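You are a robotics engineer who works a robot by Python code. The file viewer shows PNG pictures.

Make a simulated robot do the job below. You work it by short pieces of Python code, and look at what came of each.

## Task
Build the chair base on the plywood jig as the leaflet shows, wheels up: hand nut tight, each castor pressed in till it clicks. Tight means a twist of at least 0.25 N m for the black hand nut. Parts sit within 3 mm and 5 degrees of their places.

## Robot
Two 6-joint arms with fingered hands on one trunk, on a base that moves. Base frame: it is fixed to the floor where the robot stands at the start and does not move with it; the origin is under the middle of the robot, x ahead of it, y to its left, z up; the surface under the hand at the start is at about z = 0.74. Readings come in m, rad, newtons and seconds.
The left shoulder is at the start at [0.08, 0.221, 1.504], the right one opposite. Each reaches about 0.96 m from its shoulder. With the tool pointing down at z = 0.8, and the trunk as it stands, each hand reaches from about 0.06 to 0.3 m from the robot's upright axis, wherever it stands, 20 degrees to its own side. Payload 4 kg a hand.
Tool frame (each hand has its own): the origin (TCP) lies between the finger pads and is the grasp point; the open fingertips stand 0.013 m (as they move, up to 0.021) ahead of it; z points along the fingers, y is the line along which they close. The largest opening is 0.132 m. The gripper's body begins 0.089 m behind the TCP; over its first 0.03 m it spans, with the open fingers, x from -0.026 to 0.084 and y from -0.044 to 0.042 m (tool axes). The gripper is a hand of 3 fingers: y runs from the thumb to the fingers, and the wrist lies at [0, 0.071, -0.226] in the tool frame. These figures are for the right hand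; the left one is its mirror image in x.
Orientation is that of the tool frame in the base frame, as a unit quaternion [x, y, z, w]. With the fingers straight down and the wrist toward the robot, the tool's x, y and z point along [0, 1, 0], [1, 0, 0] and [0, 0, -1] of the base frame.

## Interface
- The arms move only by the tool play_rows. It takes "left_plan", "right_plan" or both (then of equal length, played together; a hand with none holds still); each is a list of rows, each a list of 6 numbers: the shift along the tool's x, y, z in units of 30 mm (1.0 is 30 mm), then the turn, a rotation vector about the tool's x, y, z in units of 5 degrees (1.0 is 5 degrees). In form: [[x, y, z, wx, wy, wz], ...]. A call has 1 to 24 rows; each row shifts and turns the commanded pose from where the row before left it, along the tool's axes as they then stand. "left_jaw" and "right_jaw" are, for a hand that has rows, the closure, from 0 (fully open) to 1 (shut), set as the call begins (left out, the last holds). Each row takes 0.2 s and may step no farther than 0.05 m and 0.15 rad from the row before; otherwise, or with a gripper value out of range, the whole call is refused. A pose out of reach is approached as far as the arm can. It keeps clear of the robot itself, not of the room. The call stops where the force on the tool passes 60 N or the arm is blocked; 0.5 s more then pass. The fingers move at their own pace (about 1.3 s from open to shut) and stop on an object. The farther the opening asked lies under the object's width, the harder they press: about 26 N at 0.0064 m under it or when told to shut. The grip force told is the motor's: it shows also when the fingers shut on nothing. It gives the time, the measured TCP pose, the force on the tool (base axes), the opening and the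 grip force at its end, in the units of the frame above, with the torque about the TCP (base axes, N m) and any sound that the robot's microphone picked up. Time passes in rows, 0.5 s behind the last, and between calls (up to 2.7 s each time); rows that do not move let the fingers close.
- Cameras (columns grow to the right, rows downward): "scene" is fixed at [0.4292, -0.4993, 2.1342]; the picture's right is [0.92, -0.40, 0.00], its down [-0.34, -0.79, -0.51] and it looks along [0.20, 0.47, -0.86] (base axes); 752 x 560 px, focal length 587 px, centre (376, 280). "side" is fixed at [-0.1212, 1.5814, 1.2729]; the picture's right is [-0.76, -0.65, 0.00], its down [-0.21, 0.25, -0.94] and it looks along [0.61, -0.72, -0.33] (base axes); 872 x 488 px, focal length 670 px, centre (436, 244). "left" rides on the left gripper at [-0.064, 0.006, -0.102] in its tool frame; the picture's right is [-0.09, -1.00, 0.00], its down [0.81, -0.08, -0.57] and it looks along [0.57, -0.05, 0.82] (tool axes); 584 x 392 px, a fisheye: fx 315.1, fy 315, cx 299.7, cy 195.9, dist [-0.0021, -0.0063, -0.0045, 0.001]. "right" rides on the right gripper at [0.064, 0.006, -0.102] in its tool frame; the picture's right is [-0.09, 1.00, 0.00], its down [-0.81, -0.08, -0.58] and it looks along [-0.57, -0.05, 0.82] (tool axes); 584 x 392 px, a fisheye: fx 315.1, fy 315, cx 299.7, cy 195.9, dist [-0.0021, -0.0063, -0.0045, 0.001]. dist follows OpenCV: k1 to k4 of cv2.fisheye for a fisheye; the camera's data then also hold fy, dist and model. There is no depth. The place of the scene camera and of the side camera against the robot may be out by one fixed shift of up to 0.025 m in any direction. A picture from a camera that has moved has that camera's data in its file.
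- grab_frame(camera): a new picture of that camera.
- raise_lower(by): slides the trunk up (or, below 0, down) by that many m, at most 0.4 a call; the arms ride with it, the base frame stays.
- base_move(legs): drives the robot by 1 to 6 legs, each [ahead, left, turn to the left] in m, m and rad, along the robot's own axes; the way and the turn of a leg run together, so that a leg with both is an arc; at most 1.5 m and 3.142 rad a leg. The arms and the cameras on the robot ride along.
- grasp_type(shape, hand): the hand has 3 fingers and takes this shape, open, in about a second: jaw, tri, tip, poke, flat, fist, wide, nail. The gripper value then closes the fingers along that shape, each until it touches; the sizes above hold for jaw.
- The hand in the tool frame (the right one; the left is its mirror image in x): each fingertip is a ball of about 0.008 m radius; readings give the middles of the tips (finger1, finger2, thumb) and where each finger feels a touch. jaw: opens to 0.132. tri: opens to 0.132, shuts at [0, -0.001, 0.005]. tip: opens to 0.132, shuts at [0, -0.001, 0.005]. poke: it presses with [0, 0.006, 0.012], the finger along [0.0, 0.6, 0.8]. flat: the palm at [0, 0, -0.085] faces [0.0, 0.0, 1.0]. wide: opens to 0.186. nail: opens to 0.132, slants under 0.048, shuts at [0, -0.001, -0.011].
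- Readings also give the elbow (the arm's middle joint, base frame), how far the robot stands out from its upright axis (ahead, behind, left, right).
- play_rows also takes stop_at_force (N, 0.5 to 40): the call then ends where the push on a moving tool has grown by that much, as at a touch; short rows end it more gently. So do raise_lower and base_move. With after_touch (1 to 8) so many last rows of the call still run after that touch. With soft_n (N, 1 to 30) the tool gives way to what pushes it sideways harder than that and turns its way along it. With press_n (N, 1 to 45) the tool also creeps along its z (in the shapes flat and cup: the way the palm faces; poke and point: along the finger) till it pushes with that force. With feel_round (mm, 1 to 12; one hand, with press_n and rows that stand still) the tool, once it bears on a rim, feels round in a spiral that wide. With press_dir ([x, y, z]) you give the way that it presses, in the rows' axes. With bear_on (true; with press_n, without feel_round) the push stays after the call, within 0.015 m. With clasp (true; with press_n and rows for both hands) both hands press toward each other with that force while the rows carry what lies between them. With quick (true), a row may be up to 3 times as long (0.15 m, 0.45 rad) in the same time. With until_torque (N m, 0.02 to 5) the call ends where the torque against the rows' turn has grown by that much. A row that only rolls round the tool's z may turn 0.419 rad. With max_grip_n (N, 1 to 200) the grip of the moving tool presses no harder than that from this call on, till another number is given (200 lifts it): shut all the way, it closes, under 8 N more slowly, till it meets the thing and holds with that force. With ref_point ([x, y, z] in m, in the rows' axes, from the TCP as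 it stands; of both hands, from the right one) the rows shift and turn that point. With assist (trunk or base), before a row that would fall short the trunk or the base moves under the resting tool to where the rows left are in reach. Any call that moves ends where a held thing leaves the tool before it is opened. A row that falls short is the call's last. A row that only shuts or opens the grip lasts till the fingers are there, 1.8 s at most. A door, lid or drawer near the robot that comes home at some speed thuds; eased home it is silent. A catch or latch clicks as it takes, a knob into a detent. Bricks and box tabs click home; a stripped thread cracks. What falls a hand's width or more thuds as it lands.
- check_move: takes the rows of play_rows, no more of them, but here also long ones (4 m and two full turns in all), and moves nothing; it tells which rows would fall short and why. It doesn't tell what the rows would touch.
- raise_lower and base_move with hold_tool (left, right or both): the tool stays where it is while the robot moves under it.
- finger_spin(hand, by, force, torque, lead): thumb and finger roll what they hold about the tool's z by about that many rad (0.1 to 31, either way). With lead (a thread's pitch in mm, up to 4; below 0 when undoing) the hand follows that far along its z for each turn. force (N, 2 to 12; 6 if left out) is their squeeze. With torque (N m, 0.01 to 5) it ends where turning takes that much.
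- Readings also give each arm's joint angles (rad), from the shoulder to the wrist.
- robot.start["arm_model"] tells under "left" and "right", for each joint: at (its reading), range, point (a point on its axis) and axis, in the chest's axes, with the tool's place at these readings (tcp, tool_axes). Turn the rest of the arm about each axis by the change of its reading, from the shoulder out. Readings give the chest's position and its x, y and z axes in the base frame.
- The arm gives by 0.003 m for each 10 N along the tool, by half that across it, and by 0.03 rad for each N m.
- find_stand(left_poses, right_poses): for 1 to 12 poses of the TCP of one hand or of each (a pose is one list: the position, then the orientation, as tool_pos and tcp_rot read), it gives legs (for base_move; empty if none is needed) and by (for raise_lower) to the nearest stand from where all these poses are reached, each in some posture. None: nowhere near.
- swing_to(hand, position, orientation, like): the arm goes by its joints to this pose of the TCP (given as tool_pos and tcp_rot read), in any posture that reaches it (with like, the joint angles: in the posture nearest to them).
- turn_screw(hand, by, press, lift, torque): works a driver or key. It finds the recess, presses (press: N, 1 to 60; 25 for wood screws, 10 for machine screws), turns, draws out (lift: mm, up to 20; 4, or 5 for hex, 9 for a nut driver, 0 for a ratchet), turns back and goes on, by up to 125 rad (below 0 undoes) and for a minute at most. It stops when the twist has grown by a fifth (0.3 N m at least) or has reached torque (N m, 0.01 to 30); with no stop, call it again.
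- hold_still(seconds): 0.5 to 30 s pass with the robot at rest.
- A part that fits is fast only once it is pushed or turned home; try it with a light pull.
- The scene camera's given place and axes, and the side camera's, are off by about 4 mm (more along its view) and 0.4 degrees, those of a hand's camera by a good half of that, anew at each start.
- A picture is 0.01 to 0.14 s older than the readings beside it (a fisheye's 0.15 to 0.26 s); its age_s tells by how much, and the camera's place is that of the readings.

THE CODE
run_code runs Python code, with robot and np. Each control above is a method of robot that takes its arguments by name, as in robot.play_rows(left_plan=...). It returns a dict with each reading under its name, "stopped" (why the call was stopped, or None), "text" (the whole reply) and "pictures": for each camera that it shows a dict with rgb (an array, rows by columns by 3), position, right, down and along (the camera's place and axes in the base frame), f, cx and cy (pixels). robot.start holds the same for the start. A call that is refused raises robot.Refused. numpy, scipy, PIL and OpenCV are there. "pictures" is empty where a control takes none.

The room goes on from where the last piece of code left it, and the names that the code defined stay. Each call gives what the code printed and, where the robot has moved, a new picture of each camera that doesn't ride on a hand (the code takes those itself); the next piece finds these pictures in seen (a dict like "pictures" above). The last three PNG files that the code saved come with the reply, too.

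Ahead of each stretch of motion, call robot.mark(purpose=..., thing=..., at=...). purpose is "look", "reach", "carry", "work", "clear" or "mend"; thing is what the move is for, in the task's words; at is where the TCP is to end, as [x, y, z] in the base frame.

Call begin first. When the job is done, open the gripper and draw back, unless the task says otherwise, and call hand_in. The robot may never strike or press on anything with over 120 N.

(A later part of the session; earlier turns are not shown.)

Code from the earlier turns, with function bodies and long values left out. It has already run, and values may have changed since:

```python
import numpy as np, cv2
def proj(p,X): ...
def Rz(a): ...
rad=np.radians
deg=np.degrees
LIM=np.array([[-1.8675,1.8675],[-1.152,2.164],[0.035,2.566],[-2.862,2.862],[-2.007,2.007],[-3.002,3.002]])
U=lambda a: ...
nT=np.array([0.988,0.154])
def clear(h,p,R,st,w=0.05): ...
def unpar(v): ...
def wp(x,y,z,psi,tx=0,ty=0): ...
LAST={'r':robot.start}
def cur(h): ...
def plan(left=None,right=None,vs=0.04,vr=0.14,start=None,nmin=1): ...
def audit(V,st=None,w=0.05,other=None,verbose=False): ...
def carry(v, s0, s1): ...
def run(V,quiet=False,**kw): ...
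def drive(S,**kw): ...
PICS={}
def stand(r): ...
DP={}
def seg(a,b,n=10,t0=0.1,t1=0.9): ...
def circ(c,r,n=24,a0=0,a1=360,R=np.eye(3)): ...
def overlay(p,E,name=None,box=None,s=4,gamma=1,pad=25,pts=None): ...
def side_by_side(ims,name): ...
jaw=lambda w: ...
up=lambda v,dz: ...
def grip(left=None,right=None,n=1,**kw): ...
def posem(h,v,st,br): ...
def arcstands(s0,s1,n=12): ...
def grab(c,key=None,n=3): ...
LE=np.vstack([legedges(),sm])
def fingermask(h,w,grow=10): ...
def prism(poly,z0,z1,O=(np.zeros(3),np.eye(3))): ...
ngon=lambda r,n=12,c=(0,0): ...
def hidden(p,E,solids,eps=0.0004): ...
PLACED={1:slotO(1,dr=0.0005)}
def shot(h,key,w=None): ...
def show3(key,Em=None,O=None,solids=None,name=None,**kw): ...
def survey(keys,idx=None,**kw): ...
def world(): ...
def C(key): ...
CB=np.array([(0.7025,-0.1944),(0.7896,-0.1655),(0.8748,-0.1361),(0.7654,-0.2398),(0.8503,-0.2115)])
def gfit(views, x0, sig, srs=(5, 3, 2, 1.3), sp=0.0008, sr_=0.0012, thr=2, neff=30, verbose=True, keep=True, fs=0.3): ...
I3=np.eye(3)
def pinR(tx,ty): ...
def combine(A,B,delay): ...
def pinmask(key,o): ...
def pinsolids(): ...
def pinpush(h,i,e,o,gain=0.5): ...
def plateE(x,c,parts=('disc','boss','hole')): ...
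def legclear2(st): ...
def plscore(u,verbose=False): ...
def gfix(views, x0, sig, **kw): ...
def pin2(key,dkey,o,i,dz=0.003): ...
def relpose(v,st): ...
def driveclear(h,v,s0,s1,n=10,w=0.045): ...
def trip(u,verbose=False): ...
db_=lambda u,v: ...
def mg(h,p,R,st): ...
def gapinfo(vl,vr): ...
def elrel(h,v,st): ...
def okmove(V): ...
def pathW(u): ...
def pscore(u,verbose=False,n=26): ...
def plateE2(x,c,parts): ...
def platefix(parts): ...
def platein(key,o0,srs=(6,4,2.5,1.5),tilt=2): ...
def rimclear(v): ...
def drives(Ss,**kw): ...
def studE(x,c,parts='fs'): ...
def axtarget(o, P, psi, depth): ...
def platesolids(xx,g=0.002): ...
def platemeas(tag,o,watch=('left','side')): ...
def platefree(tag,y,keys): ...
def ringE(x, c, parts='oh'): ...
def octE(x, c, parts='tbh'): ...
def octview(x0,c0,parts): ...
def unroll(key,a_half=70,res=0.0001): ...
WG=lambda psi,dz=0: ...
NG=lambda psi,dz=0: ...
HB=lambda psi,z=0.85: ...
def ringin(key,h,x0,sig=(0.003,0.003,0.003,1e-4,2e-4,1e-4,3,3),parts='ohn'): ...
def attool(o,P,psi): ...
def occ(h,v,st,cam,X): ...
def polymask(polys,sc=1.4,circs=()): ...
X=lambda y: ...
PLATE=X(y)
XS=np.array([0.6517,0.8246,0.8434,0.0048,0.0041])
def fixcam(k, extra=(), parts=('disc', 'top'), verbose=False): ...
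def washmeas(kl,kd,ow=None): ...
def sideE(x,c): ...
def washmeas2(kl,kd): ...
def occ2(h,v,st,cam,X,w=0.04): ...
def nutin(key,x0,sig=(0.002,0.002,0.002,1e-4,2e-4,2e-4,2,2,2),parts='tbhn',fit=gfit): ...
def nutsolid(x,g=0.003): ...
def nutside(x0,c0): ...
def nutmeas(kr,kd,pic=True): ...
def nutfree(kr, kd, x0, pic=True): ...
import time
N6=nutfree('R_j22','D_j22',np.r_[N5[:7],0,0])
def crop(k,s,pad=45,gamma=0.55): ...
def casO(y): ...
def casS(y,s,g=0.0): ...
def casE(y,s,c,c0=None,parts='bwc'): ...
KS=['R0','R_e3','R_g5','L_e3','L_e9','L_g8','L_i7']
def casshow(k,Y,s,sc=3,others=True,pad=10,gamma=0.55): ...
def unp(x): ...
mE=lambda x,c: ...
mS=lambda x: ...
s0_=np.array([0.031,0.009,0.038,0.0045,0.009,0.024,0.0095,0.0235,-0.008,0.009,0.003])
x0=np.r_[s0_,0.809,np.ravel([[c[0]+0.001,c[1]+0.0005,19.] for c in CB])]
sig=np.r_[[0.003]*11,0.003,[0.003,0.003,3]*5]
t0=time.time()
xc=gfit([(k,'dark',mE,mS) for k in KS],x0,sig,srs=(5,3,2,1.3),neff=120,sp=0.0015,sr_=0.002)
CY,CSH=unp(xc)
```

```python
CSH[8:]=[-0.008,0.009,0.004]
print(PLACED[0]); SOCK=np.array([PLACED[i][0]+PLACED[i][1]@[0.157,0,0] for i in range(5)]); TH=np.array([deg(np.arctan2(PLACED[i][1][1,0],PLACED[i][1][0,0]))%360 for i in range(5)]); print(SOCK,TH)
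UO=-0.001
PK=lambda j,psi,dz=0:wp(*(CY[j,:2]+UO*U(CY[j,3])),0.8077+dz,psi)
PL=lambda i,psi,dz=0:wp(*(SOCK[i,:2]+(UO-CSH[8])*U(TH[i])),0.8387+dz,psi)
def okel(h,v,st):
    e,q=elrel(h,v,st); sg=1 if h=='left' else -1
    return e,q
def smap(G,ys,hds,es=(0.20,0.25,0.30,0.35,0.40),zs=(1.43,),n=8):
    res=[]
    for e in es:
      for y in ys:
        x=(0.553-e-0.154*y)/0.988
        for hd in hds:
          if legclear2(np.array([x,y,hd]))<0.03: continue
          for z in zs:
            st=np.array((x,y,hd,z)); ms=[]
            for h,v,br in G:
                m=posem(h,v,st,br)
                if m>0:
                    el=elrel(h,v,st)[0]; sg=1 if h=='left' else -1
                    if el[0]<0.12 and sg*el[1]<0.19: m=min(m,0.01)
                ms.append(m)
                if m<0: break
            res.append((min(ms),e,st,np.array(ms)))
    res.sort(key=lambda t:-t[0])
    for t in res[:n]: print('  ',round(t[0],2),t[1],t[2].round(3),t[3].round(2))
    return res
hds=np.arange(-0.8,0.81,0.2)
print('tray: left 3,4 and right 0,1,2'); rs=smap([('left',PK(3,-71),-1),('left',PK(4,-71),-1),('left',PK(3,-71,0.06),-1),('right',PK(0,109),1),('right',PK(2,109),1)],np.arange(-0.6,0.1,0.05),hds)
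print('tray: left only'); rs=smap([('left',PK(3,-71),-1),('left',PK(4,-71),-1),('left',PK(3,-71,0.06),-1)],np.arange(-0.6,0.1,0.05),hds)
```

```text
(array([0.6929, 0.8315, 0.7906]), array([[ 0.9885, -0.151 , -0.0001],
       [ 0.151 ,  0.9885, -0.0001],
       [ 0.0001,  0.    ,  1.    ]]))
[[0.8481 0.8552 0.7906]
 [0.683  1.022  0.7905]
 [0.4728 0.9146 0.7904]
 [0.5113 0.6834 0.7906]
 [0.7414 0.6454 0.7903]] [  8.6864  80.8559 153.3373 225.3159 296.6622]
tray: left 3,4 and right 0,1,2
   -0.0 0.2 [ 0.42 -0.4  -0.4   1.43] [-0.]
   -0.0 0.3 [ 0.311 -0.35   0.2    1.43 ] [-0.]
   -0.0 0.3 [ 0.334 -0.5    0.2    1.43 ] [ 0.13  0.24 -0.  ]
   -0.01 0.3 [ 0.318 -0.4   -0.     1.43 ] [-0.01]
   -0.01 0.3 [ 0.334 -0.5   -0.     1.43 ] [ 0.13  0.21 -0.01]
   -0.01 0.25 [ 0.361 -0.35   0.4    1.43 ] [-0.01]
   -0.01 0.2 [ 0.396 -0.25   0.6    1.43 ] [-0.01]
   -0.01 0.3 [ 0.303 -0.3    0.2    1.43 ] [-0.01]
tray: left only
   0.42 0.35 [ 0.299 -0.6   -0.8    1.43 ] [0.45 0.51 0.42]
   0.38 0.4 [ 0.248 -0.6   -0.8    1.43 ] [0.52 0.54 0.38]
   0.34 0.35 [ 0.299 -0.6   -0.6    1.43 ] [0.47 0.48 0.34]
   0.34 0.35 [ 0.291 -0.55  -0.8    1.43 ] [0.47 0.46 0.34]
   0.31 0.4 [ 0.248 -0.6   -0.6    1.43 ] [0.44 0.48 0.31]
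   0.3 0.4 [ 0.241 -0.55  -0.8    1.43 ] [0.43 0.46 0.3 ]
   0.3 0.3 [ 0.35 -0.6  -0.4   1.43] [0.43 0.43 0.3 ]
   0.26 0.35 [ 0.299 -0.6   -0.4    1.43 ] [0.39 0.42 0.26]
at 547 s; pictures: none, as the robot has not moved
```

```python
print(LIM)
t0=time.time()
def best(h,v,ys,hds,es=(0.20,0.27,0.34,0.41),zs=(1.43,1.5,1.57)):
    out={}
    for z in zs:
        b=(-1,None)
        for e in es:
          for y in ys:
            x=(0.553-e-0.154*y)/0.988
            for hd in hds:
                if legclear2(np.array([x,y,hd]))<0.03: continue
                st=np.array((x,y,hd,z)); m=min(mg(h,*unpar(v),st),1)
                if m>b[0]:
                    m=min(m,mg(h,*unpar(up(v,0.05)),st))
                    if m<=b[0] or m<0: continue
                    el=elrel(h,v,st)[0]; sg=1 if h=='left' else -1
                    if not(el[0]<0.12 and sg*el[1]<0.19): b=(round(m,2),st[:3].round(2).tolist())
        out[z]=b
    return out
for i in range(5):
    for h in ('left','right'):
        for pk in (109,-71):
            psi=(TH[i]+pk-19+180)%360-180
            print(i,h,pk,round(psi),best(h,PL(i,psi),np.arange(0.35,0.95,0.1),(-0.5,-0.2,0.1,0.4,0.7),zs=(1.43,1.55)))
print(time.time()-t0)
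```

```text
[[-1.8675  1.8675]
 [-1.152   2.164 ]
 [ 0.035   2.566 ]
 [-2.862   2.862 ]
 [-2.007   2.007 ]
 [-3.002   3.002 ]]
0 left 109 99 {1.43: (np.float64(0.42), [0.1, 0.75, -0.5]), 1.55: (np.float64(0.42), [0.26, 0.65, -0.2])}
0 left -71 -81 {1.43: (np.float64(0.54), [0.3, 0.35, -0.5]), 1.55: (np.float64(0.51), [0.27, 0.55, -0.5])}
0 right 109 99 {1.43: (np.float64(0.29), [0.08, 0.85, 0.7]), 1.55: (-1, None)}
0 right -71 -81 {1.43: (np.float64(0.56), [0.27, 0.55, 0.7]), 1.55: (np.float64(0.4), [0.26, 0.65, 0.7])}
1 left 109 171 {1.43: (np.float64(0.67), [0.13, 0.55, -0.2]), 1.55: (np.float64(0.78), [0.26, 0.65, -0.2])}
1 left -71 -9 {1.43: (np.float64(0.17), [0.3, 0.35, -0.5]), 1.55: (np.float64(0.28), [0.29, 0.45, -0.5])}
1 right 109 171 {1.43: (np.float64(0.63), [0.01, 0.85, 0.7]), 1.55: (np.float64(0.49), [0.08, 0.85, 0.7])}
1 right -71 -9 {1.43: (np.float64(0.14), [0.19, 0.65, 0.7]), 1.55: (-1, None)}
2 left 109 -117 {1.43: (np.float64(0.63), [0.06, 0.55, 0.7]), 1.55: (np.float64(0.83), [0.13, 0.55, 0.1])}
2 left -71 63 {1.43: (np.float64(0.18), [0.01, 0.85, 0.7]), 1.55: (np.float64(0.35), [0.08, 0.85, 0.4])}
2 right 109 -117 {1.43: (np.float64(0.53), [0.01, 0.85, -0.5]), 1.55: (np.float64(0.62), [0.01, 0.85, 0.7])}
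2 right -71 63 {1.43: (-1, None), 1.55: (-1, None)}
3 left 109 -45 {1.43: (-1, None), 1.55: (np.float64(0.22), [0.09, 0.35, -0.5])}
3 left -71 135 {1.43: (np.float64(0.64), [0.07, 0.45, 0.7]), 1.55: (np.float64(0.83), [0.15, 0.45, 0.1])}
3 right 109 -45 {1.43: (np.float64(0.59), [0.3, 0.35, 0.7]), 1.55: (np.float64(0.78), [0.29, 0.45, 0.7])}
3 right -71 135 {1.43: (np.float64(0.61), [0.01, 0.85, -0.5]), 1.55: (np.float64(0.8), [0.01, 0.85, 0.4])}
4 left 109 27 {1.43: (-1, None), 1.55: (np.float64(0.12), [0.19, 0.65, -0.2])}
4 left -71 -153 {1.43: (np.float64(0.66), [0.2, 0.55, 0.1]), 1.55: (np.float64(0.82), [0.27, 0.55, -0.5])}
4 right 109 27 {1.43: (-1, None), 1.55: (np.float64(0.06), [0.08, 0.85, 0.7])}
4 right -71 -153 {1.43: (np.float64(0.62), [0.08, 0.85, 0.7]), 1.55: (np.float64(0.58), [0.3, 0.35, 0.7])}
0.8150672912597656
at 547 s; pictures: none, as the robot has not moved
```

```python
G=[('left',PK(0,109),1),('left',PK(1,109),1),('left',PK(0,109,0.07),1),('right',PK(3,-71),-1),('right',PK(4,-71),-1),('right',PK(3,-71,0.07),-1),('right',PK(2,109),1)]
rs=smap(G,np.arange(-0.4,0.11,0.05),np.arange(-0.4,0.61,0.1),es=(0.22,0.26,0.30,0.34),n=12)
print('jig, trip 1'); rs=smap([('left',PL(1,171),1),('left',PL(1,171,0.05),1),('right',PL(4,-153.3),-1),('right',PL(4,-153.3,0.05),-1)],np.arange(0.35,0.9,0.05),np.arange(-0.5,0.8,0.1),es=(0.2,0.24,0.28,0.32,0.36,0.4))
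print('jig, trip 2'); rs=smap([('left',PL(0,98.7),1),('left',PL(0,98.7,0.05),1),('right',PL(3,135.3),1),('right',PL(3,135.3,0.05),1)],np.arange(0.35,0.9,0.05),np.arange(-0.5,0.8,0.1),es=(0.2,0.24,0.28,0.32,0.36,0.4))
print('jig, trip 3'); rs=smap([('right',PL(2,243.3),1),('right',PL(2,243.3,0.05),1)],np.arange(0.35,0.9,0.05),np.arange(-0.5,1.1,0.1),es=(0.2,0.24,0.28,0.32,0.36,0.4))
```

```text
0.28 0.26 [ 0.336 -0.25   0.1    1.43 ] [0.79 0.71 0.62 0.44 0.48 0.28 0.31]
   0.28 0.34 [ 0.27 -0.35  0.6   1.43] [0.64 0.4  0.48 0.49 0.51 0.34 0.28]
   0.28 0.26 [ 0.343 -0.3    0.2    1.43 ] [0.71 0.64 0.54 0.52 0.54 0.36 0.28]
   0.28 0.22 [ 0.376 -0.25  -0.     1.43 ] [0.78 0.72 0.58 0.46 0.49 0.31 0.28]
   0.27 0.34 [ 0.262 -0.3    0.5    1.43 ] [0.68 0.45 0.54 0.43 0.47 0.27 0.3 ]
   0.26 0.3 [ 0.303 -0.3    0.4    1.43 ] [0.69 0.64 0.52 0.47 0.49 0.31 0.26]
   0.26 0.3 [ 0.295 -0.25   0.2    1.43 ] [0.77 0.71 0.59 0.41 0.47 0.26 0.29]
   0.26 0.22 [ 0.384 -0.3    0.1    1.43 ] [0.75 0.64 0.58 0.55 0.55 0.39 0.26]
   0.26 0.3 [ 0.303 -0.3    0.3    1.43 ] [0.69 0.67 0.52 0.48 0.52 0.33 0.26]
   0.26 0.26 [ 0.336 -0.25   0.2    1.43 ] [0.78 0.72 0.61 0.43 0.46 0.28 0.26]
   0.25 0.22 [ 0.376 -0.25  -0.1    1.43 ] [0.72 0.72 0.52 0.46 0.5  0.31 0.25]
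   0.25 0.34 [ 0.262 -0.3    0.6    1.43 ] [0.63 0.37 0.55 0.41 0.44 0.25 0.26]
jig, trip 1
   0.26 0.32 [0.127 0.7   0.7   1.43 ] [0.36 0.3  0.3  0.26]
   0.25 0.36 [ 0.078  0.75  -0.3    1.43 ] [0.32 0.28 0.28 0.25]
   0.25 0.28 [0.167 0.7   0.7   1.43 ] [0.34 0.29 0.29 0.25]
   0.25 0.32 [ 0.119  0.75  -0.5    1.43 ] [0.47 0.41 0.25 0.27]
   0.23 0.36 [ 0.078  0.75  -0.2    1.43 ] [0.28 0.24 0.28 0.23]
   0.23 0.36 [0.086 0.7   0.6   1.43 ] [0.29 0.3  0.26 0.23]
   0.21 0.36 [ 0.078  0.75  -0.1    1.43 ] [0.25 0.21 0.27 0.22]
   0.21 0.32 [0.127 0.7   0.6   1.43 ] [0.33 0.28 0.25 0.21]
jig, trip 2
   0.4 0.32 [ 0.119  0.75  -0.5    1.43 ] [0.49 0.41 0.51 0.4 ]
   0.35 0.36 [ 0.086  0.7   -0.5    1.43 ] [0.35 0.42 0.51 0.4 ]
   0.34 0.32 [ 0.127  0.7   -0.5    1.43 ] [0.46 0.35 0.45 0.34]
   0.34 0.36 [ 0.094  0.65  -0.5    1.43 ] [0.34 0.36 0.47 0.36]
   0.33 0.36 [ 0.078  0.75  -0.5    1.43 ] [0.33 0.45 0.56 0.44]
   0.32 0.36 [ 0.102  0.6   -0.5    1.43 ] [0.32 0.32 0.45 0.34]
   0.31 0.32 [ 0.127  0.7   -0.4    1.43 ] [0.45 0.39 0.42 0.31]
   0.29 0.32 [ 0.135  0.65  -0.5    1.43 ] [0.4  0.29 0.41 0.3 ]
jig, trip 3
   0.54 0.2 [0.295 0.4   1.    1.43 ] [0.6  0.54]
   0.54 0.2 [0.295 0.4   0.9   1.43 ] [0.54 0.54]
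   0.52 0.2 [0.287 0.45  1.    1.43 ] [0.58 0.52]
   0.52 0.2 [0.256 0.65  1.    1.43 ] [0.58 0.52]
   0.51 0.2 [0.287 0.45  0.9   1.43 ] [0.57 0.51]
   0.5 0.2 [0.279 0.5   1.    1.43 ] [0.57 0.5 ]
   0.5 0.2 [0.264 0.6   1.    1.43 ] [0.57 0.5 ]
   0.5 0.2 [0.272 0.55  1.    1.43 ] [0.56 0.5 ]
at 547 s; pictures: none, as the robot has not moved
```

```python
ys=np.arange(0.35,0.95,0.05); hd=np.arange(-0.5,0.8,0.1); es=(0.2,0.24,0.28,0.32,0.36,0.4)
print('0+4'); rs=smap([('left',PL(0,98.7),1),('left',PL(0,98.7,0.05),1),('right',PL(4,-153.3),-1),('right',PL(4,-153.3,0.05),-1)],ys,hd,es=es,n=14)
print('1+3'); rs=smap([('left',PL(1,171),1),('left',PL(1,171,0.05),1),('right',PL(3,135.3),1),('right',PL(3,135.3,0.05),1)],ys,hd,es=es,n=14)
print('2'); rs=smap([('right',PL(2,243.3),1),('right',PL(2,243.3,0.05),1)],ys,np.arange(-0.2,0.51,0.1),es=es)
```

```text
0+4
   0.25 0.32 [ 0.119  0.75  -0.5    1.43 ] [0.49 0.41 0.25 0.27]
   0.17 0.32 [ 0.127  0.7   -0.5    1.43 ] [0.46 0.35 0.22 0.17]
   0.14 0.36 [ 0.086  0.7   -0.3    1.43 ] [0.14 0.33 0.2  0.15]
   0.13 0.32 [ 0.127  0.7   -0.4    1.43 ] [0.45 0.39 0.18 0.13]
   0.12 0.28 [ 0.167  0.7   -0.5    1.43 ] [0.4  0.29 0.16 0.12]
   0.11 0.32 [ 0.127  0.7   -0.3    1.43 ] [0.39 0.44 0.14 0.11]
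   0.1 0.28 [ 0.167  0.7   -0.4    1.43 ] [0.44 0.33 0.13 0.1 ]
   0.1 0.32 [ 0.127  0.7   -0.2    1.43 ] [0.3  0.43 0.12 0.1 ]
   0.09 0.36 [ 0.078  0.75  -0.4    1.43 ] [0.23 0.38 0.09 0.29]
   0.09 0.24 [ 0.208  0.7   -0.5    1.43 ] [0.36 0.25 0.11 0.09]
   0.09 0.32 [ 0.127  0.7   -0.1    1.43 ] [0.15 0.33 0.11 0.09]
   0.08 0.28 [ 0.167  0.7   -0.3    1.43 ] [0.48 0.37 0.1  0.08]
   0.06 0.24 [ 0.208  0.7   -0.4    1.43 ] [0.39 0.28 0.09 0.06]
   0.06 0.32 [ 0.135  0.65  -0.5    1.43 ] [0.4  0.29 0.11 0.06]
1+3
   0.46 0.4 [ 0.046  0.7   -0.5    1.43 ] [0.52 0.46 0.57 0.46]
   0.43 0.4 [ 0.054  0.65  -0.5    1.43 ] [0.63 0.57 0.53 0.43]
   0.42 0.4 [ 0.046  0.7   -0.4    1.43 ] [0.47 0.42 0.53 0.42]
   0.41 0.4 [ 0.061  0.6   -0.5    1.43 ] [0.71 0.67 0.45 0.41]
   0.4 0.36 [ 0.086  0.7   -0.5    1.43 ] [0.56 0.49 0.51 0.4 ]
   0.4 0.32 [ 0.119  0.75  -0.5    1.43 ] [0.47 0.41 0.51 0.4 ]
   0.39 0.4 [ 0.054  0.65  -0.4    1.43 ] [0.59 0.52 0.5  0.39]
   0.38 0.4 [ 0.046  0.7   -0.3    1.43 ] [0.43 0.38 0.5  0.39]
   0.38 0.36 [ 0.078  0.75  -0.5    1.43 ] [0.43 0.38 0.56 0.44]
   0.37 0.4 [ 0.061  0.6   -0.4    1.43 ] [0.7  0.62 0.49 0.37]
   0.37 0.4 [ 0.069  0.55  -0.4    1.43 ] [0.64 0.7  0.4  0.37]
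   0.37 0.36 [ 0.086  0.7   -0.4    1.43 ] [0.5  0.44 0.48 0.37]
   0.36 0.36 [ 0.094  0.65  -0.5    1.43 ] [0.67 0.6  0.47 0.36]
   0.35 0.4 [ 0.054  0.65  -0.3    1.43 ] [0.55 0.48 0.46 0.35]
2
   0.45 0.2 [0.287 0.45  0.5   1.43 ] [0.45 0.45]
   0.41 0.2 [0.279 0.5   0.5   1.43 ] [0.46 0.41]
   0.39 0.2 [0.287 0.45  0.4   1.43 ] [0.39 0.43]
   0.38 0.2 [0.279 0.5   0.4   1.43 ] [0.44 0.38]
   0.37 0.2 [0.272 0.55  0.5   1.43 ] [0.43 0.37]
   0.37 0.24 [0.247 0.45  0.5   1.43 ] [0.43 0.37]
   0.36 0.2 [0.279 0.5   0.3   1.43 ] [0.41 0.36]
   0.36 0.24 [0.247 0.45  0.4   1.43 ] [0.39 0.36]
at 547 s; pictures: none, as the robot has not moved
```

```python
def lean(v,L):
    v=np.array(v,float); v[4:]=L*U(v[3]-90); return v
print('R0 + L1'); rs=smap([('left',PL(1,171),1),('left',PL(1,171,0.05),1),('right',PL(0,-81.3),-1),('right',PL(0,-81.3,0.05),-1)],ys,hd,es=es,n=6)
for L in (10,15,20):
    print('L4 lean',L); rs=smap([('left',lean(PL(4,26.7),L),1),('left',lean(PL(4,26.7,0.05),L),1)],ys,hd,es=es,n=3)
    print('L4 + R3'); rs=smap([('left',lean(PL(4,26.7),L),1),('left',lean(PL(4,26.7,0.05),L),1),('right',PL(3,135.3),1),('right',PL(3,135.3,0.05),1)],ys,hd,es=es,n=3)
print('R4'); rs=smap([('right',PL(4,-153.3),-1),('right',PL(4,-153.3,0.05),-1)],np.arange(0.6,0.86,0.05),np.arange(-0.2,0.51,0.1),es=es,n=8)
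print('L0 + R2'); rs=smap([('left',PL(0,98.7),1),('left',PL(0,98.7,0.05),1),('right',PL(2,243.3),1),('right',PL(2,243.3,0.05),1)],ys,hd,es=es,n=3)
print('L1 + R2'); rs=smap([('left',PL(1,171),1),('left',PL(1,171,0.05),1),('right',PL(2,243.3),1),('right',PL(2,243.3,0.05),1)],ys,hd,es=es,n=3)
```

```text
R0 + L1
   0.56 0.2 [0.272 0.55  0.7   1.43 ] [0.63 0.61 0.56 0.65]
   0.51 0.2 [0.264 0.6   0.7   1.43 ] [0.58 0.51 0.63 0.58]
   0.51 0.2 [0.264 0.6   0.6   1.43 ] [0.57 0.51 0.57 0.62]
   0.5 0.2 [0.264 0.6   0.5   1.43 ] [0.58 0.52 0.5  0.6 ]
   0.5 0.24 [0.223 0.6   0.7   1.43 ] [0.57 0.5  0.54 0.59]
   0.49 0.2 [0.272 0.55  0.6   1.43 ] [0.68 0.61 0.49 0.59]
L4 lean 10
   0.14 0.36 [ 0.078  0.75  -0.3    1.43 ] [0.14 0.15]
   0.13 0.36 [ 0.071  0.8   -0.5    1.43 ] [0.27 0.13]
   0.11 0.36 [ 0.086  0.7   -0.2    1.43 ] [0.16 0.11]
L4 + R3
   0.14 0.36 [ 0.078  0.75  -0.3    1.43 ] [0.14 0.15 0.5  0.39]
   0.13 0.36 [ 0.071  0.8   -0.5    1.43 ] [0.27 0.13 0.61 0.5 ]
   0.11 0.36 [ 0.086  0.7   -0.2    1.43 ] [0.16 0.11 0.41 0.3 ]
L4 lean 15
   0.16 0.36 [ 0.078  0.75  -0.3    1.43 ] [0.24 0.16]
   0.16 0.32 [ 0.127  0.7   -0.     1.43 ] [0.18 0.16]
   0.15 0.36 [ 0.071  0.8   -0.5    1.43 ] [0.28 0.15]
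L4 + R3
   0.16 0.36 [ 0.078  0.75  -0.3    1.43 ] [0.24 0.16 0.5  0.39]
   0.16 0.32 [ 0.127  0.7   -0.     1.43 ] [0.18 0.16 0.32 0.21]
   0.15 0.36 [ 0.071  0.8   -0.5    1.43 ] [0.28 0.15 0.61 0.5 ]
L4 lean 20
   0.19 0.4 [ 0.038  0.75  -0.4    1.43 ] [0.19 0.19]
   0.18 0.36 [ 0.078  0.75  -0.3    1.43 ] [0.3  0.18]
   0.17 0.36 [ 0.071  0.8   -0.5    1.43 ] [0.3  0.17]
L4 + R3
   0.19 0.4 [ 0.038  0.75  -0.4    1.43 ] [0.19 0.19 0.58 0.46]
   0.18 0.36 [ 0.078  0.75  -0.3    1.43 ] [0.3  0.18 0.5  0.39]
   0.17 0.36 [ 0.071  0.8   -0.5    1.43 ] [0.3  0.17 0.61 0.5 ]
R4
   0.53 0.32 [0.103 0.85  0.5   1.43 ] [0.6  0.53]
   0.53 0.4 [0.022 0.85  0.5   1.43 ] [0.6  0.53]
   0.53 0.36 [0.063 0.85  0.5   1.43 ] [0.59 0.53]
   0.5 0.4 [0.022 0.85  0.4   1.43 ] [0.57 0.5 ]
   0.49 0.36 [0.063 0.85  0.4   1.43 ] [0.56 0.49]
   0.49 0.32 [0.103 0.85  0.4   1.43 ] [0.56 0.49]
   0.48 0.4 [0.022 0.85  0.3   1.43 ] [0.54 0.48]
   0.47 0.36 [0.063 0.85  0.3   1.43 ] [0.53 0.47]
L0 + R2
   0.31 0.2 [0.272 0.55  0.3   1.43 ] [0.38 0.32 0.36 0.31]
   0.28 0.2 [0.279 0.5   0.3   1.43 ] [0.35 0.28 0.41 0.36]
   0.28 0.2 [0.272 0.55  0.2   1.43 ] [0.4  0.28 0.33 0.28]
L1 + R2
   0.48 0.2 [0.287 0.45  0.7   1.43 ] [0.49 0.58 0.55 0.48]
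   0.47 0.2 [0.287 0.45  0.6   1.43 ] [0.55 0.64 0.51 0.47]
   0.45 0.2 [0.287 0.45  0.5   1.43 ] [0.61 0.66 0.45 0.45]
at 547 s; pictures: none, as the robot has not moved
```

```python
UO=0.002
s0=stand(LAST['r']); TS1=np.array([0.335,-0.23,0.0,1.43])
for v in (PK(3,-71),PK(3,-71,0.04),PK(3,-71,0.08)): print(round(mg('right',*unpar(v),TS1),2),clear('right',*unpar(v),TS1,0.064))
tR=relpose(wp(0.36,-0.07,0.905,-78),s0); tL=relpose(wp(0.365,0.24,0.905,-145),s0); print(tR,tL)
for h,v in (('right',tR),('left',tL)): print(h,driveclear(h,v,s0,TS1,n=25,w=0.064),elrel(h,v,s0),carry(v,s0,TS1).round(3))
print('legs',min(legclear2(s) for s in arcstands(s0,TS1,20)),'edge',min(0.553-nT@s[:2] for s in arcstands(s0,TS1,20)))
a=cur('right'); b=cur('left')
VR=plan(right=[up(a,0.035),wp(0.655,0.76,0.90,-58),tR],vs=0.035)['right']; VL=plan(left=[tL],vs=0.03)['left']
V=combine(('right',VR),('left',VL),len(VR)-len(VL)); audit(V,w=0.064); print(len(VR),len(VL),okmove(V))
```

```text
0.41 (np.float64(0.005558033375302666), 'castors')
0.33 (np.float64(0.01502410335300206), 'castors')
0.24 (np.float64(0.05119586394339145), 'castors')
[  0.6335   0.5345   0.905  -74.5888   0.       0.    ] [   0.6201    0.8443    0.905  -141.5888    0.        0.    ]
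right (np.float64(0.06666443989302115), 'castors') (array([ 0.053, -0.228,  1.046]), array([-0.27, -0.18,  2.1 ,  0.72, -1.8 ,  1.85])) [  0.695  -0.3     0.905 -78.      0.      0.   ]
left (np.float64(0.10924208695335157), 'leafD') (array([-0.029,  0.231,  1.061]), array([-0.1 , -0.4 ,  2.28, -0.44, -1.34, -2.45])) [   0.7      0.01     0.905 -145.       0.       0.   ]
legs 0.06495129050937544 edge 0.19645673840000005
right: 12 rows, joint margin 0.20 (row 12, joint 4), max step 0.14, clear 0.214 leafD (row 12), end q [-0.27 -0.18  2.1   0.72 -1.8   1.85]
left: 12 rows, joint margin 0.29 (row 12, joint 2), max step 0.09, clear 0.314 green (row 12), end q [-0.1  -0.4   2.28 -0.44 -1.34 -2.45]
   arm gap 0.085 (row 2)
13 10 (True, 'every row is in reach')
at 547 s; pictures: scene, side
```

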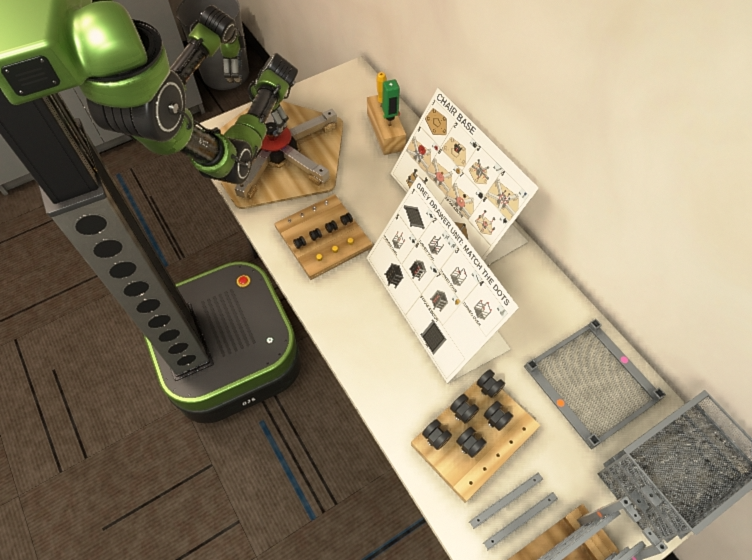

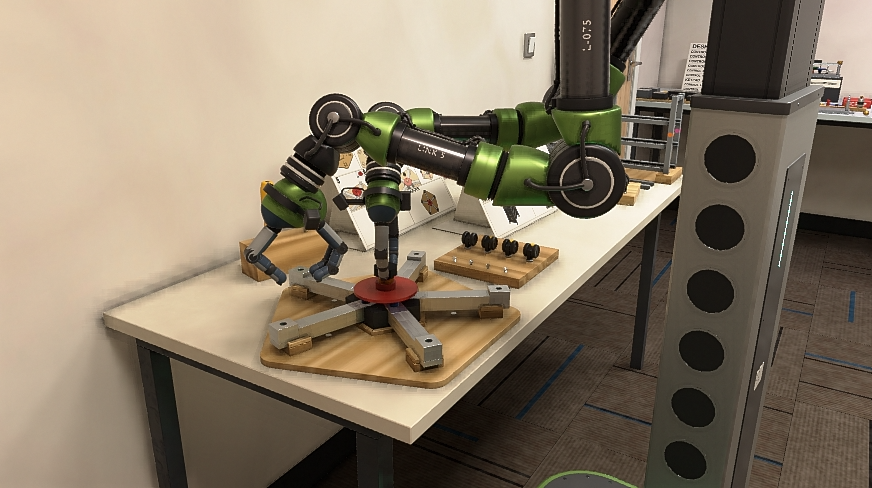

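```python
robot.mark(purpose='clear',thing='black hand nut',at=[float(x) for x in tR[:3]])
r=grip(right=jaw(0.064),n=1)
r=robot.grasp_type(shape='jaw',hand='left'); LAST['r']=r
a=cur('right')
VR=plan(right=[up(a,0.035),wp(0.655,0.76,0.90,-58),tR],vs=0.035)['right']; VL=plan(left=[tL],vs=0.03)['left']
V=combine(('right',VR),('left',VL),len(VR)-len(VL)); ok=okmove(V); print(ok)
if ok[0]:
    r=run(V,left_jaw=jaw(0.075))
    shot('left','L_m0'); shot('right','R_m0'); grab('side','D_m0',n=6); grab('scene','C_m0',n=6)
    side_by_side([cv2.resize(PICS['L_m0']['rgb'],None,fx=1.5,fy=1.5),overlay(C('D_m0'),None,None,box=(345,245,425,320),s=8,gamma=0.6)],'/tmp/a.png')
```

```text
right [  0.6522   0.8239   0.8454 -51.5714  -0.1033  -0.4002] F [0.2, 0.1, 0.0] T [0.04, -0.02, -0.02] w 0.0639 g 0.1
  stand [0.2702 0.583  0.0595 1.4302] t 548.2 ["right joints allow a turn about the tool's z of: [1.047, -1.396]"]
  tips [[0.012, 0.0385, 0.0049], [-0.0121, 0.0398, 0.0054], [-0.0001, -0.0413, 0.0037]]
(True, 'every row is in reach')
right [  0.6337   0.5354   0.9054 -74.1289  -0.1294   0.0977] F [0.4, 0.3, 0.0] T [0.01, -0.01, -0.02] w 0.0642 g 0.2
left [   0.6215    0.8439    0.906  -141.6952   -0.2562   -0.0032] F [0.8, -0.2, -0.2] T [0.0, -0.01, -0.02] w 0.0767 g 0.0
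  stand [0.2707 0.5817 0.0595 1.4315] t 552.1 ["left joints allow a turn about the tool's z of: [0.349, -1.047]", "right joints allow a turn about the tool's z of: [1.047, -0.349]"]
at 552 s; pictures: scene, side, a.png
```

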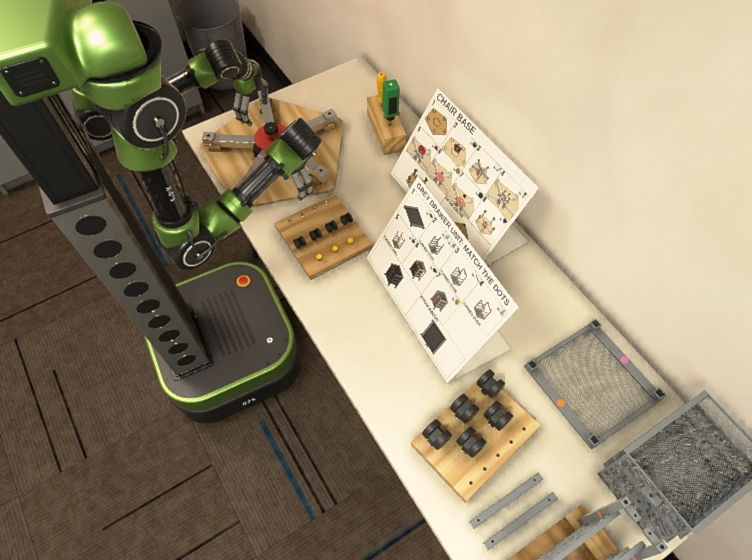

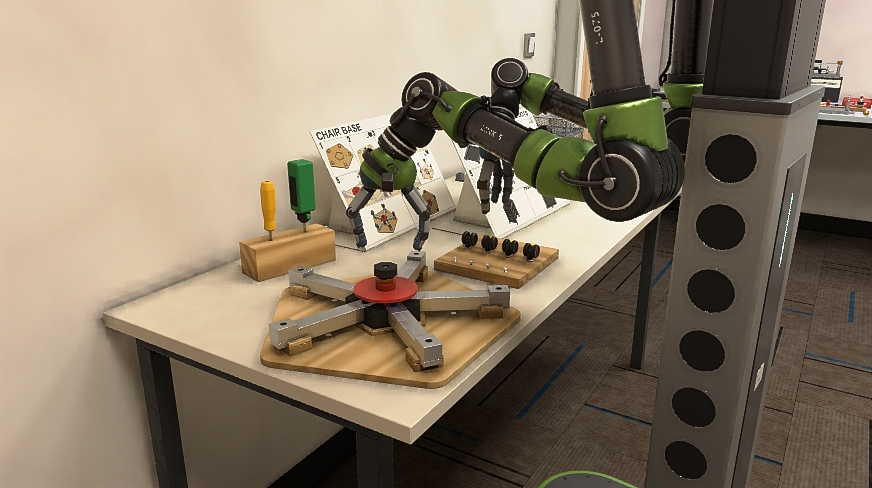

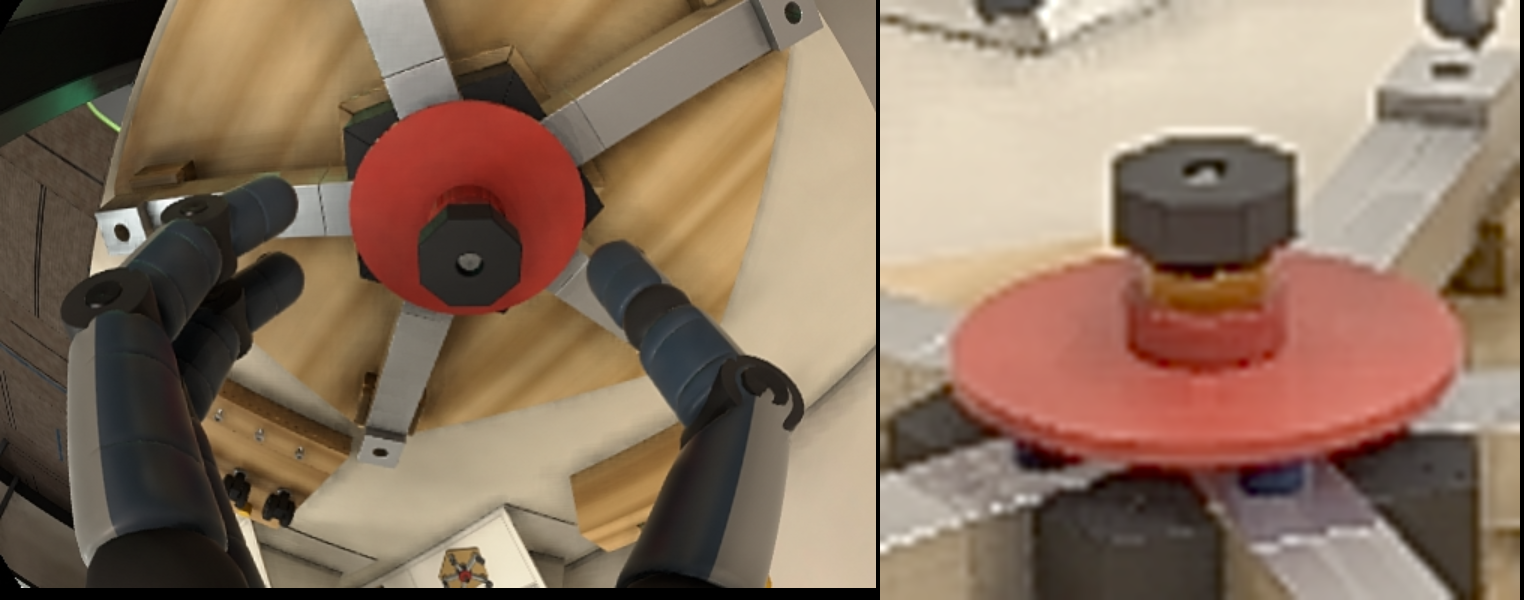

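```python
side_by_side([show3('L_m0',box=(0,0,584,392),s=2)],'/tmp/a.png'); side_by_side([show3('D_m0',box=(250,235,530,395),s=5)],'/tmp/b.png')
```

```text
at 552 s; pictures: a.png, b.png
```

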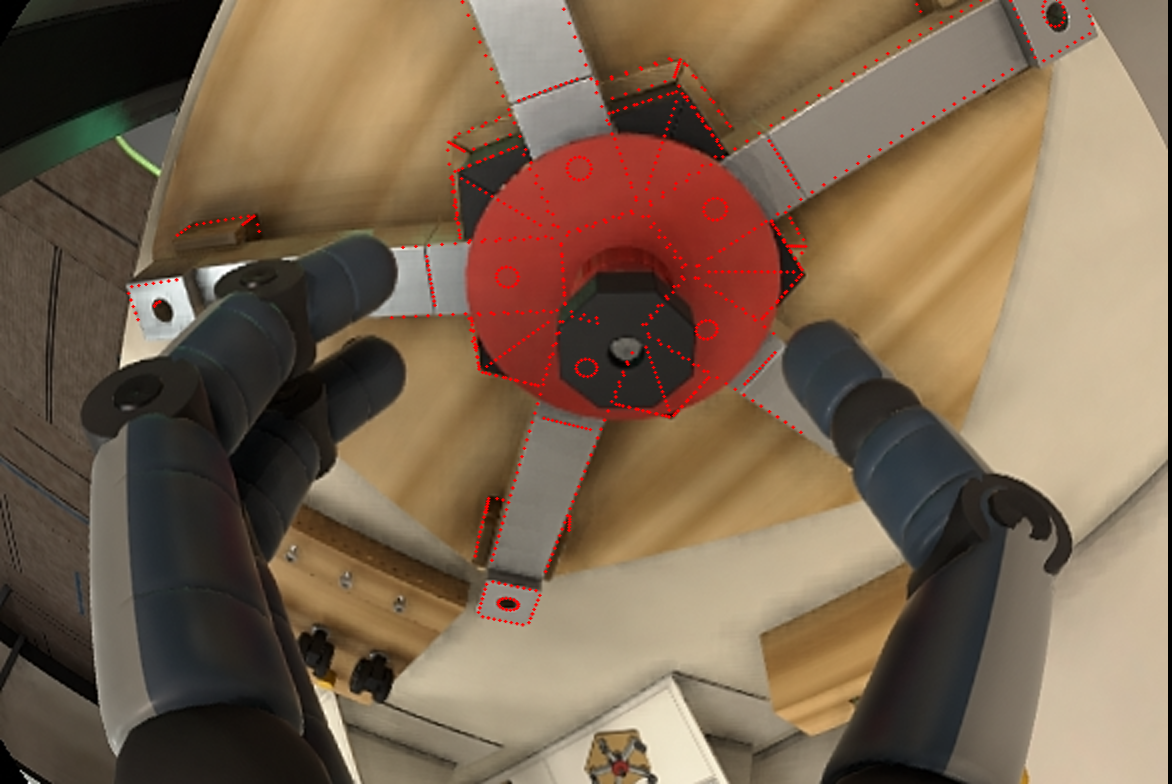

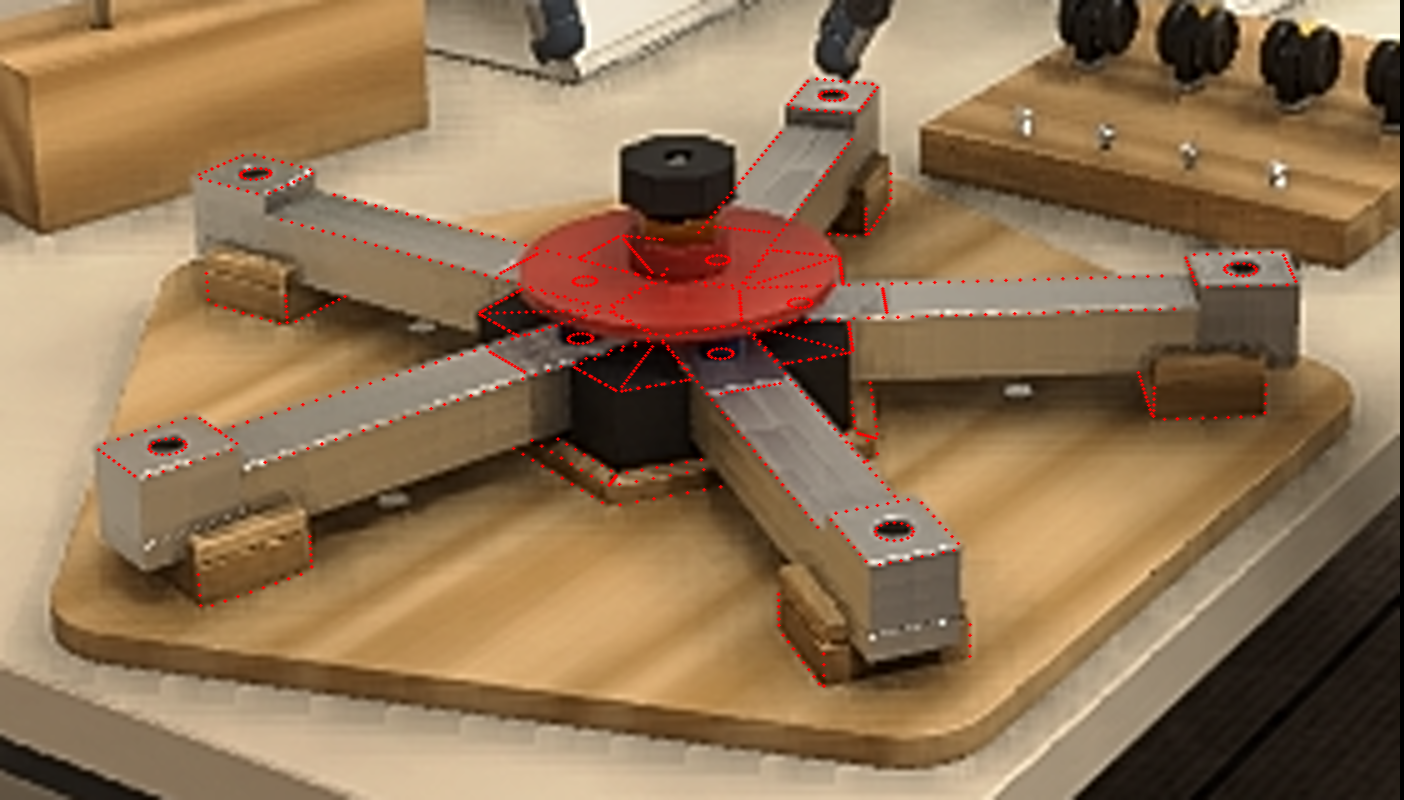

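```python
world0=world; XTRA=[]
NUT=np.r_[XS[:2],N6[2],0.0217,0.0141,0.0054,23.1,0,0]
def world():
    E,S=world0(); return E,S+pinsolids()+platesolids(PLATE,0.003)+nutsolid(NUT)+[prism(ngon(0.017,12,XS[:2]),0.80,0.835)]+XTRA
old={i:PLACED[i] for i in PLACED}; t0=time.time()
ks=['L_m0','R_m0','D_m0','C_m0']
arm={'C_m0':[prism(ngon(0.07,10,cur('right')[:2]),0.89,1.2),prism(ngon(0.06,10,cur('left')[:2]),0.89,1.2)]}
survey(ks,occl=arm); print(time.time()-t0)
SOCK=np.array([PLACED[i][0]+PLACED[i][1]@[0.157,0,0] for i in range(5)]); TH=np.array([deg(np.arctan2(PLACED[i][1][1,0],PLACED[i][1][0,0]))%360 for i in range(5)]); print(SOCK,TH,{k:(DP[k][:3]*1e3).round(1) for k in ks})
print(LE[np.abs(np.hypot(LE[:,0]-0.157,LE[:,1])-0.006)<0.002][:,:3].mean(0))
```

```text
multi [ 0.6512  0.8244  0.79    8.4737  0.0001 -0.0021] sd [0.1  0.1  0.13] {'L_m0': [-0.8, -0.5, 0.1], 'R_m0': [0.8, -0.2, 0.2], 'D_m0': [-0.1, 0.0, -0.2], 'C_m0': [-0.6, 0.1, 0.1]} [('L_m0', 0, 66, 0.4), ('L_m0', 1, 60, 0.22), ('R_m0', 0, 36, 0.35), ('R_m0', 1, 38, 0.22), ('D_m0', 0, 61, 0.17), ('D_m0', 1, 107, 0.42), ('C_m0', 0, 9, 0.21), ('C_m0', 1, 11, 0.05)]
hub - frame [-0.4673  0.3477] -0.46558001190094167
2 leg vs slot: radial 0.1 lateral 0.3 up -0.7 | far end lateral 0.4 up -0.6 | roll -0.0
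3 leg vs slot: radial 0.0 lateral 0.1 up -0.3 | far end lateral -0.3 up -0.2 | roll 0.0
1 leg vs slot: radial 0.1 lateral 0.2 up -0.4 | far end lateral -0.6 up -0.4 | roll -0.0
0 leg vs slot: radial -1.4 lateral 0.1 up -0.5 | far end lateral 0.2 up -0.4 | roll -0.0
4 leg vs slot: radial -0.6 lateral -0.2 up -0.0 | far end lateral -1.8 up -0.0 | roll 0.0
27.848129749298096
[[0.8475 0.855  0.7904]
 [0.6839 1.0218 0.7905]
 [0.4728 0.915  0.7902]
 [0.5098 0.6829 0.7907]
 [0.7402 0.6459 0.7909]] [  8.9498  80.5807 153.1255 225.1141 296.5895] {'L_m0': array([-0.8, -0.5, -0.1]), 'R_m0': array([ 0.8, -0.5, -0.2]), 'D_m0': array([-0.2, -0. , -0.4]), 'C_m0': array([-0.6, -0.2, -0.4])}
[0.157 0.    0.008]
at 552 s; pictures: none, as the robot has not moved
```

```python
g=PK(3,-71); robot.mark(purpose='reach',thing='castor',at=[float(x) for x in g[:3]])
s0=stand(LAST['r']); print([driveclear(h,cur(h),s0,TS1,n=25,w=0.07) for h in ('left','right')])
r=drive(TS1); shot('right','R_m1'); shot('left','L_m1')
side_by_side([casshow('R_m1',CY,CSH,sc=2.5),casshow('L_m1',CY,CSH)],'/tmp/a.png')
```

```text
[(np.float64(0.10641544274091158), 'leafD'), (np.float64(0.06692705998489713), 'castors')]
left [   0.6975   -0.0088    0.906  -145.6932   -0.3098   -0.0956] F [0.1, 0.1, -0.2] T [-0.02, 0.03, 0.02] w 0.0767 g 0.0
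right [  0.6898  -0.316    0.9054 -78.1799  -0.1257   0.1022] F [0.4, 0.7, 0.6] T [0.02, 0.01, 0.01] w 0.0642 g 0.1
  stand [ 0.3294 -0.2441 -0.0106  1.4309] t 556.8 []
at 557 s; pictures: scene, side, a.png
```

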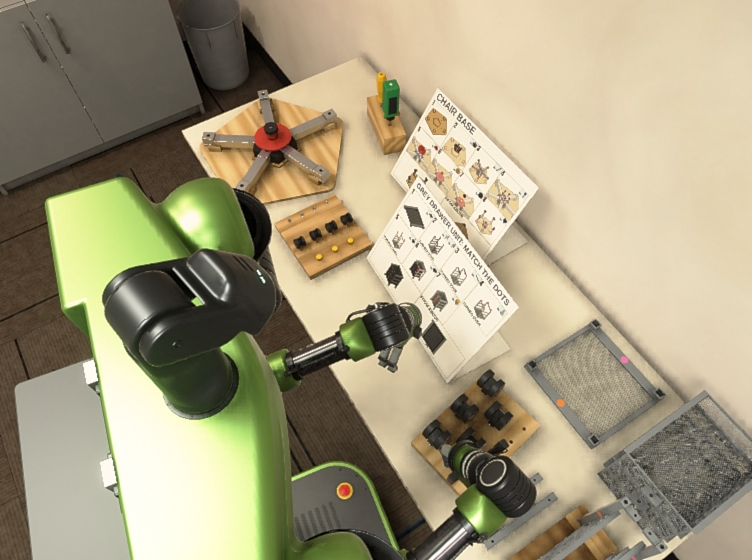

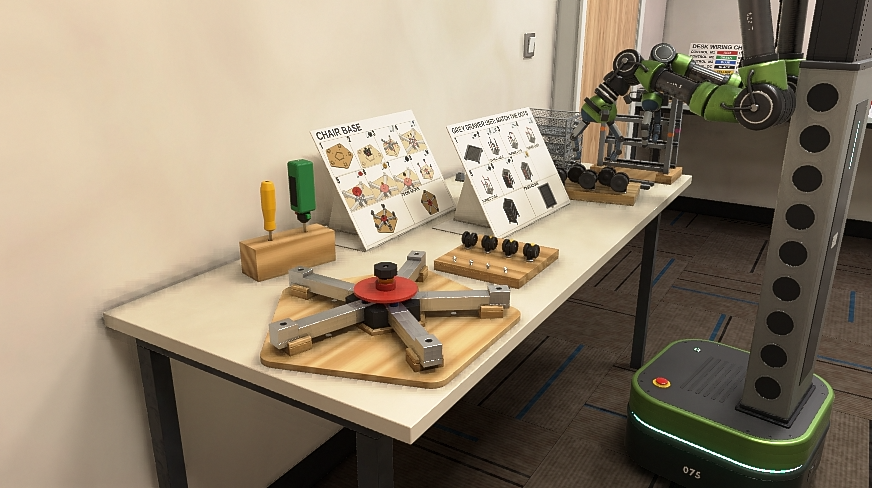

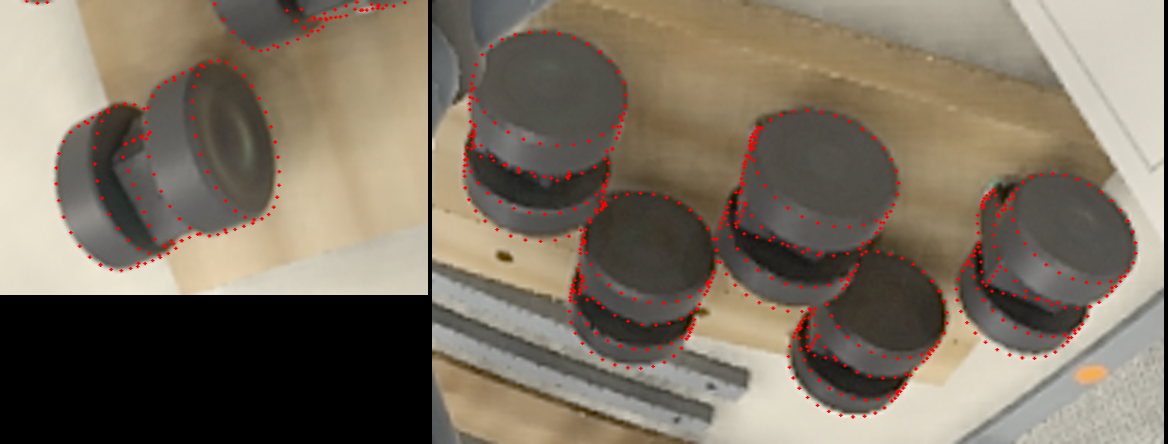

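```python
def casfit(k,y0,occ=(),fix=False,lean=0.01,parts='bw',verbose=True,sig=(0.003,0.003,0.003,2)):
    # one castor of known shape in one hand picture; the picture's pose is taken as right
    y0=np.r_[y0,0,0] if len(y0)==4 else np.array(y0,float); f=gfix if fix else gfit
    if not fix: DP[k]=np.zeros(6)
    return f([(k,'dark',lambda y,c:casE(y,CSH,c,parts=parts),lambda y:casS(y,CSH,-0.0005)+list(occ))],y0,np.r_[sig,lean,lean],srs=(7,4,2.5,1.5),sp=1e-5,sr_=1e-5,neff=80,verbose=verbose)
INTRAY=[0,1,2,3,4]
others=lambda j:sum([casS(CY[i],CSH,0.001) for i in INTRAY if i!=j],[])
g=PK(3,-70.9,0.04); V=plan(right=[wp(0.755,-0.252,0.885,-72),g],vs=0.025); audit(V,w=0.064); ok=okmove(V); print(ok)
if ok[0]:
    r=run(V); shot('right','R_m2'); y=casfit('R_m2',CY[3],others(3)); print('castor seen - model',((y[:3]-CY[3,:3])*1e3).round(1),y[3]-CY[3,3],cur('right')-g)
    side_by_side([overlay(C('R_m2'),(lambda E:E[~hidden(C('R_m2'),E,casS(y,CSH,-0.0005))])(casE(y,CSH,C('R_m2')['position'])),None,box=(100,20,500,330),s=3,gamma=0.55)],'/tmp/a.png')
```

```text
right: 8 rows, joint margin 0.20 (row 0, joint 4), max step 0.08, clear 0.015 castors (row 8), end q [-0.4   0.09  1.64  0.7  -1.66  1.72]
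   arm gap 0.143 (row 7)
(True, 'every row is in reach')
right [  0.7675  -0.2388   0.8478 -71.      -0.377    0.1693] F [-0.2, -0.1, 0.0] T [0.01, 0.02, -0.03] w 0.0642 g 0.0
  stand [ 0.3299 -0.2468 -0.0106  1.431 ] t 558.8 ["right joints allow a turn about the tool's z of: [1.222, -0.524]"]
gfit [0.7652, -0.238, 0.8073, 18.9619, 0.0004, -0.0012] 
  sd [0.0001, 0.0, 0.0002, 0.1014, 0.01, 0.01] {'R_m2': [0.0, -0.0, 0.0]} [('R_m2', 128, 0.41)]
castor seen - model [-1.7  0.7 -0.9] -0.1387086627467653 [-0.0013 -0.0007  0.0001 -0.1    -0.377   0.1693]
at 559 s; pictures: scene, side, a.png
```

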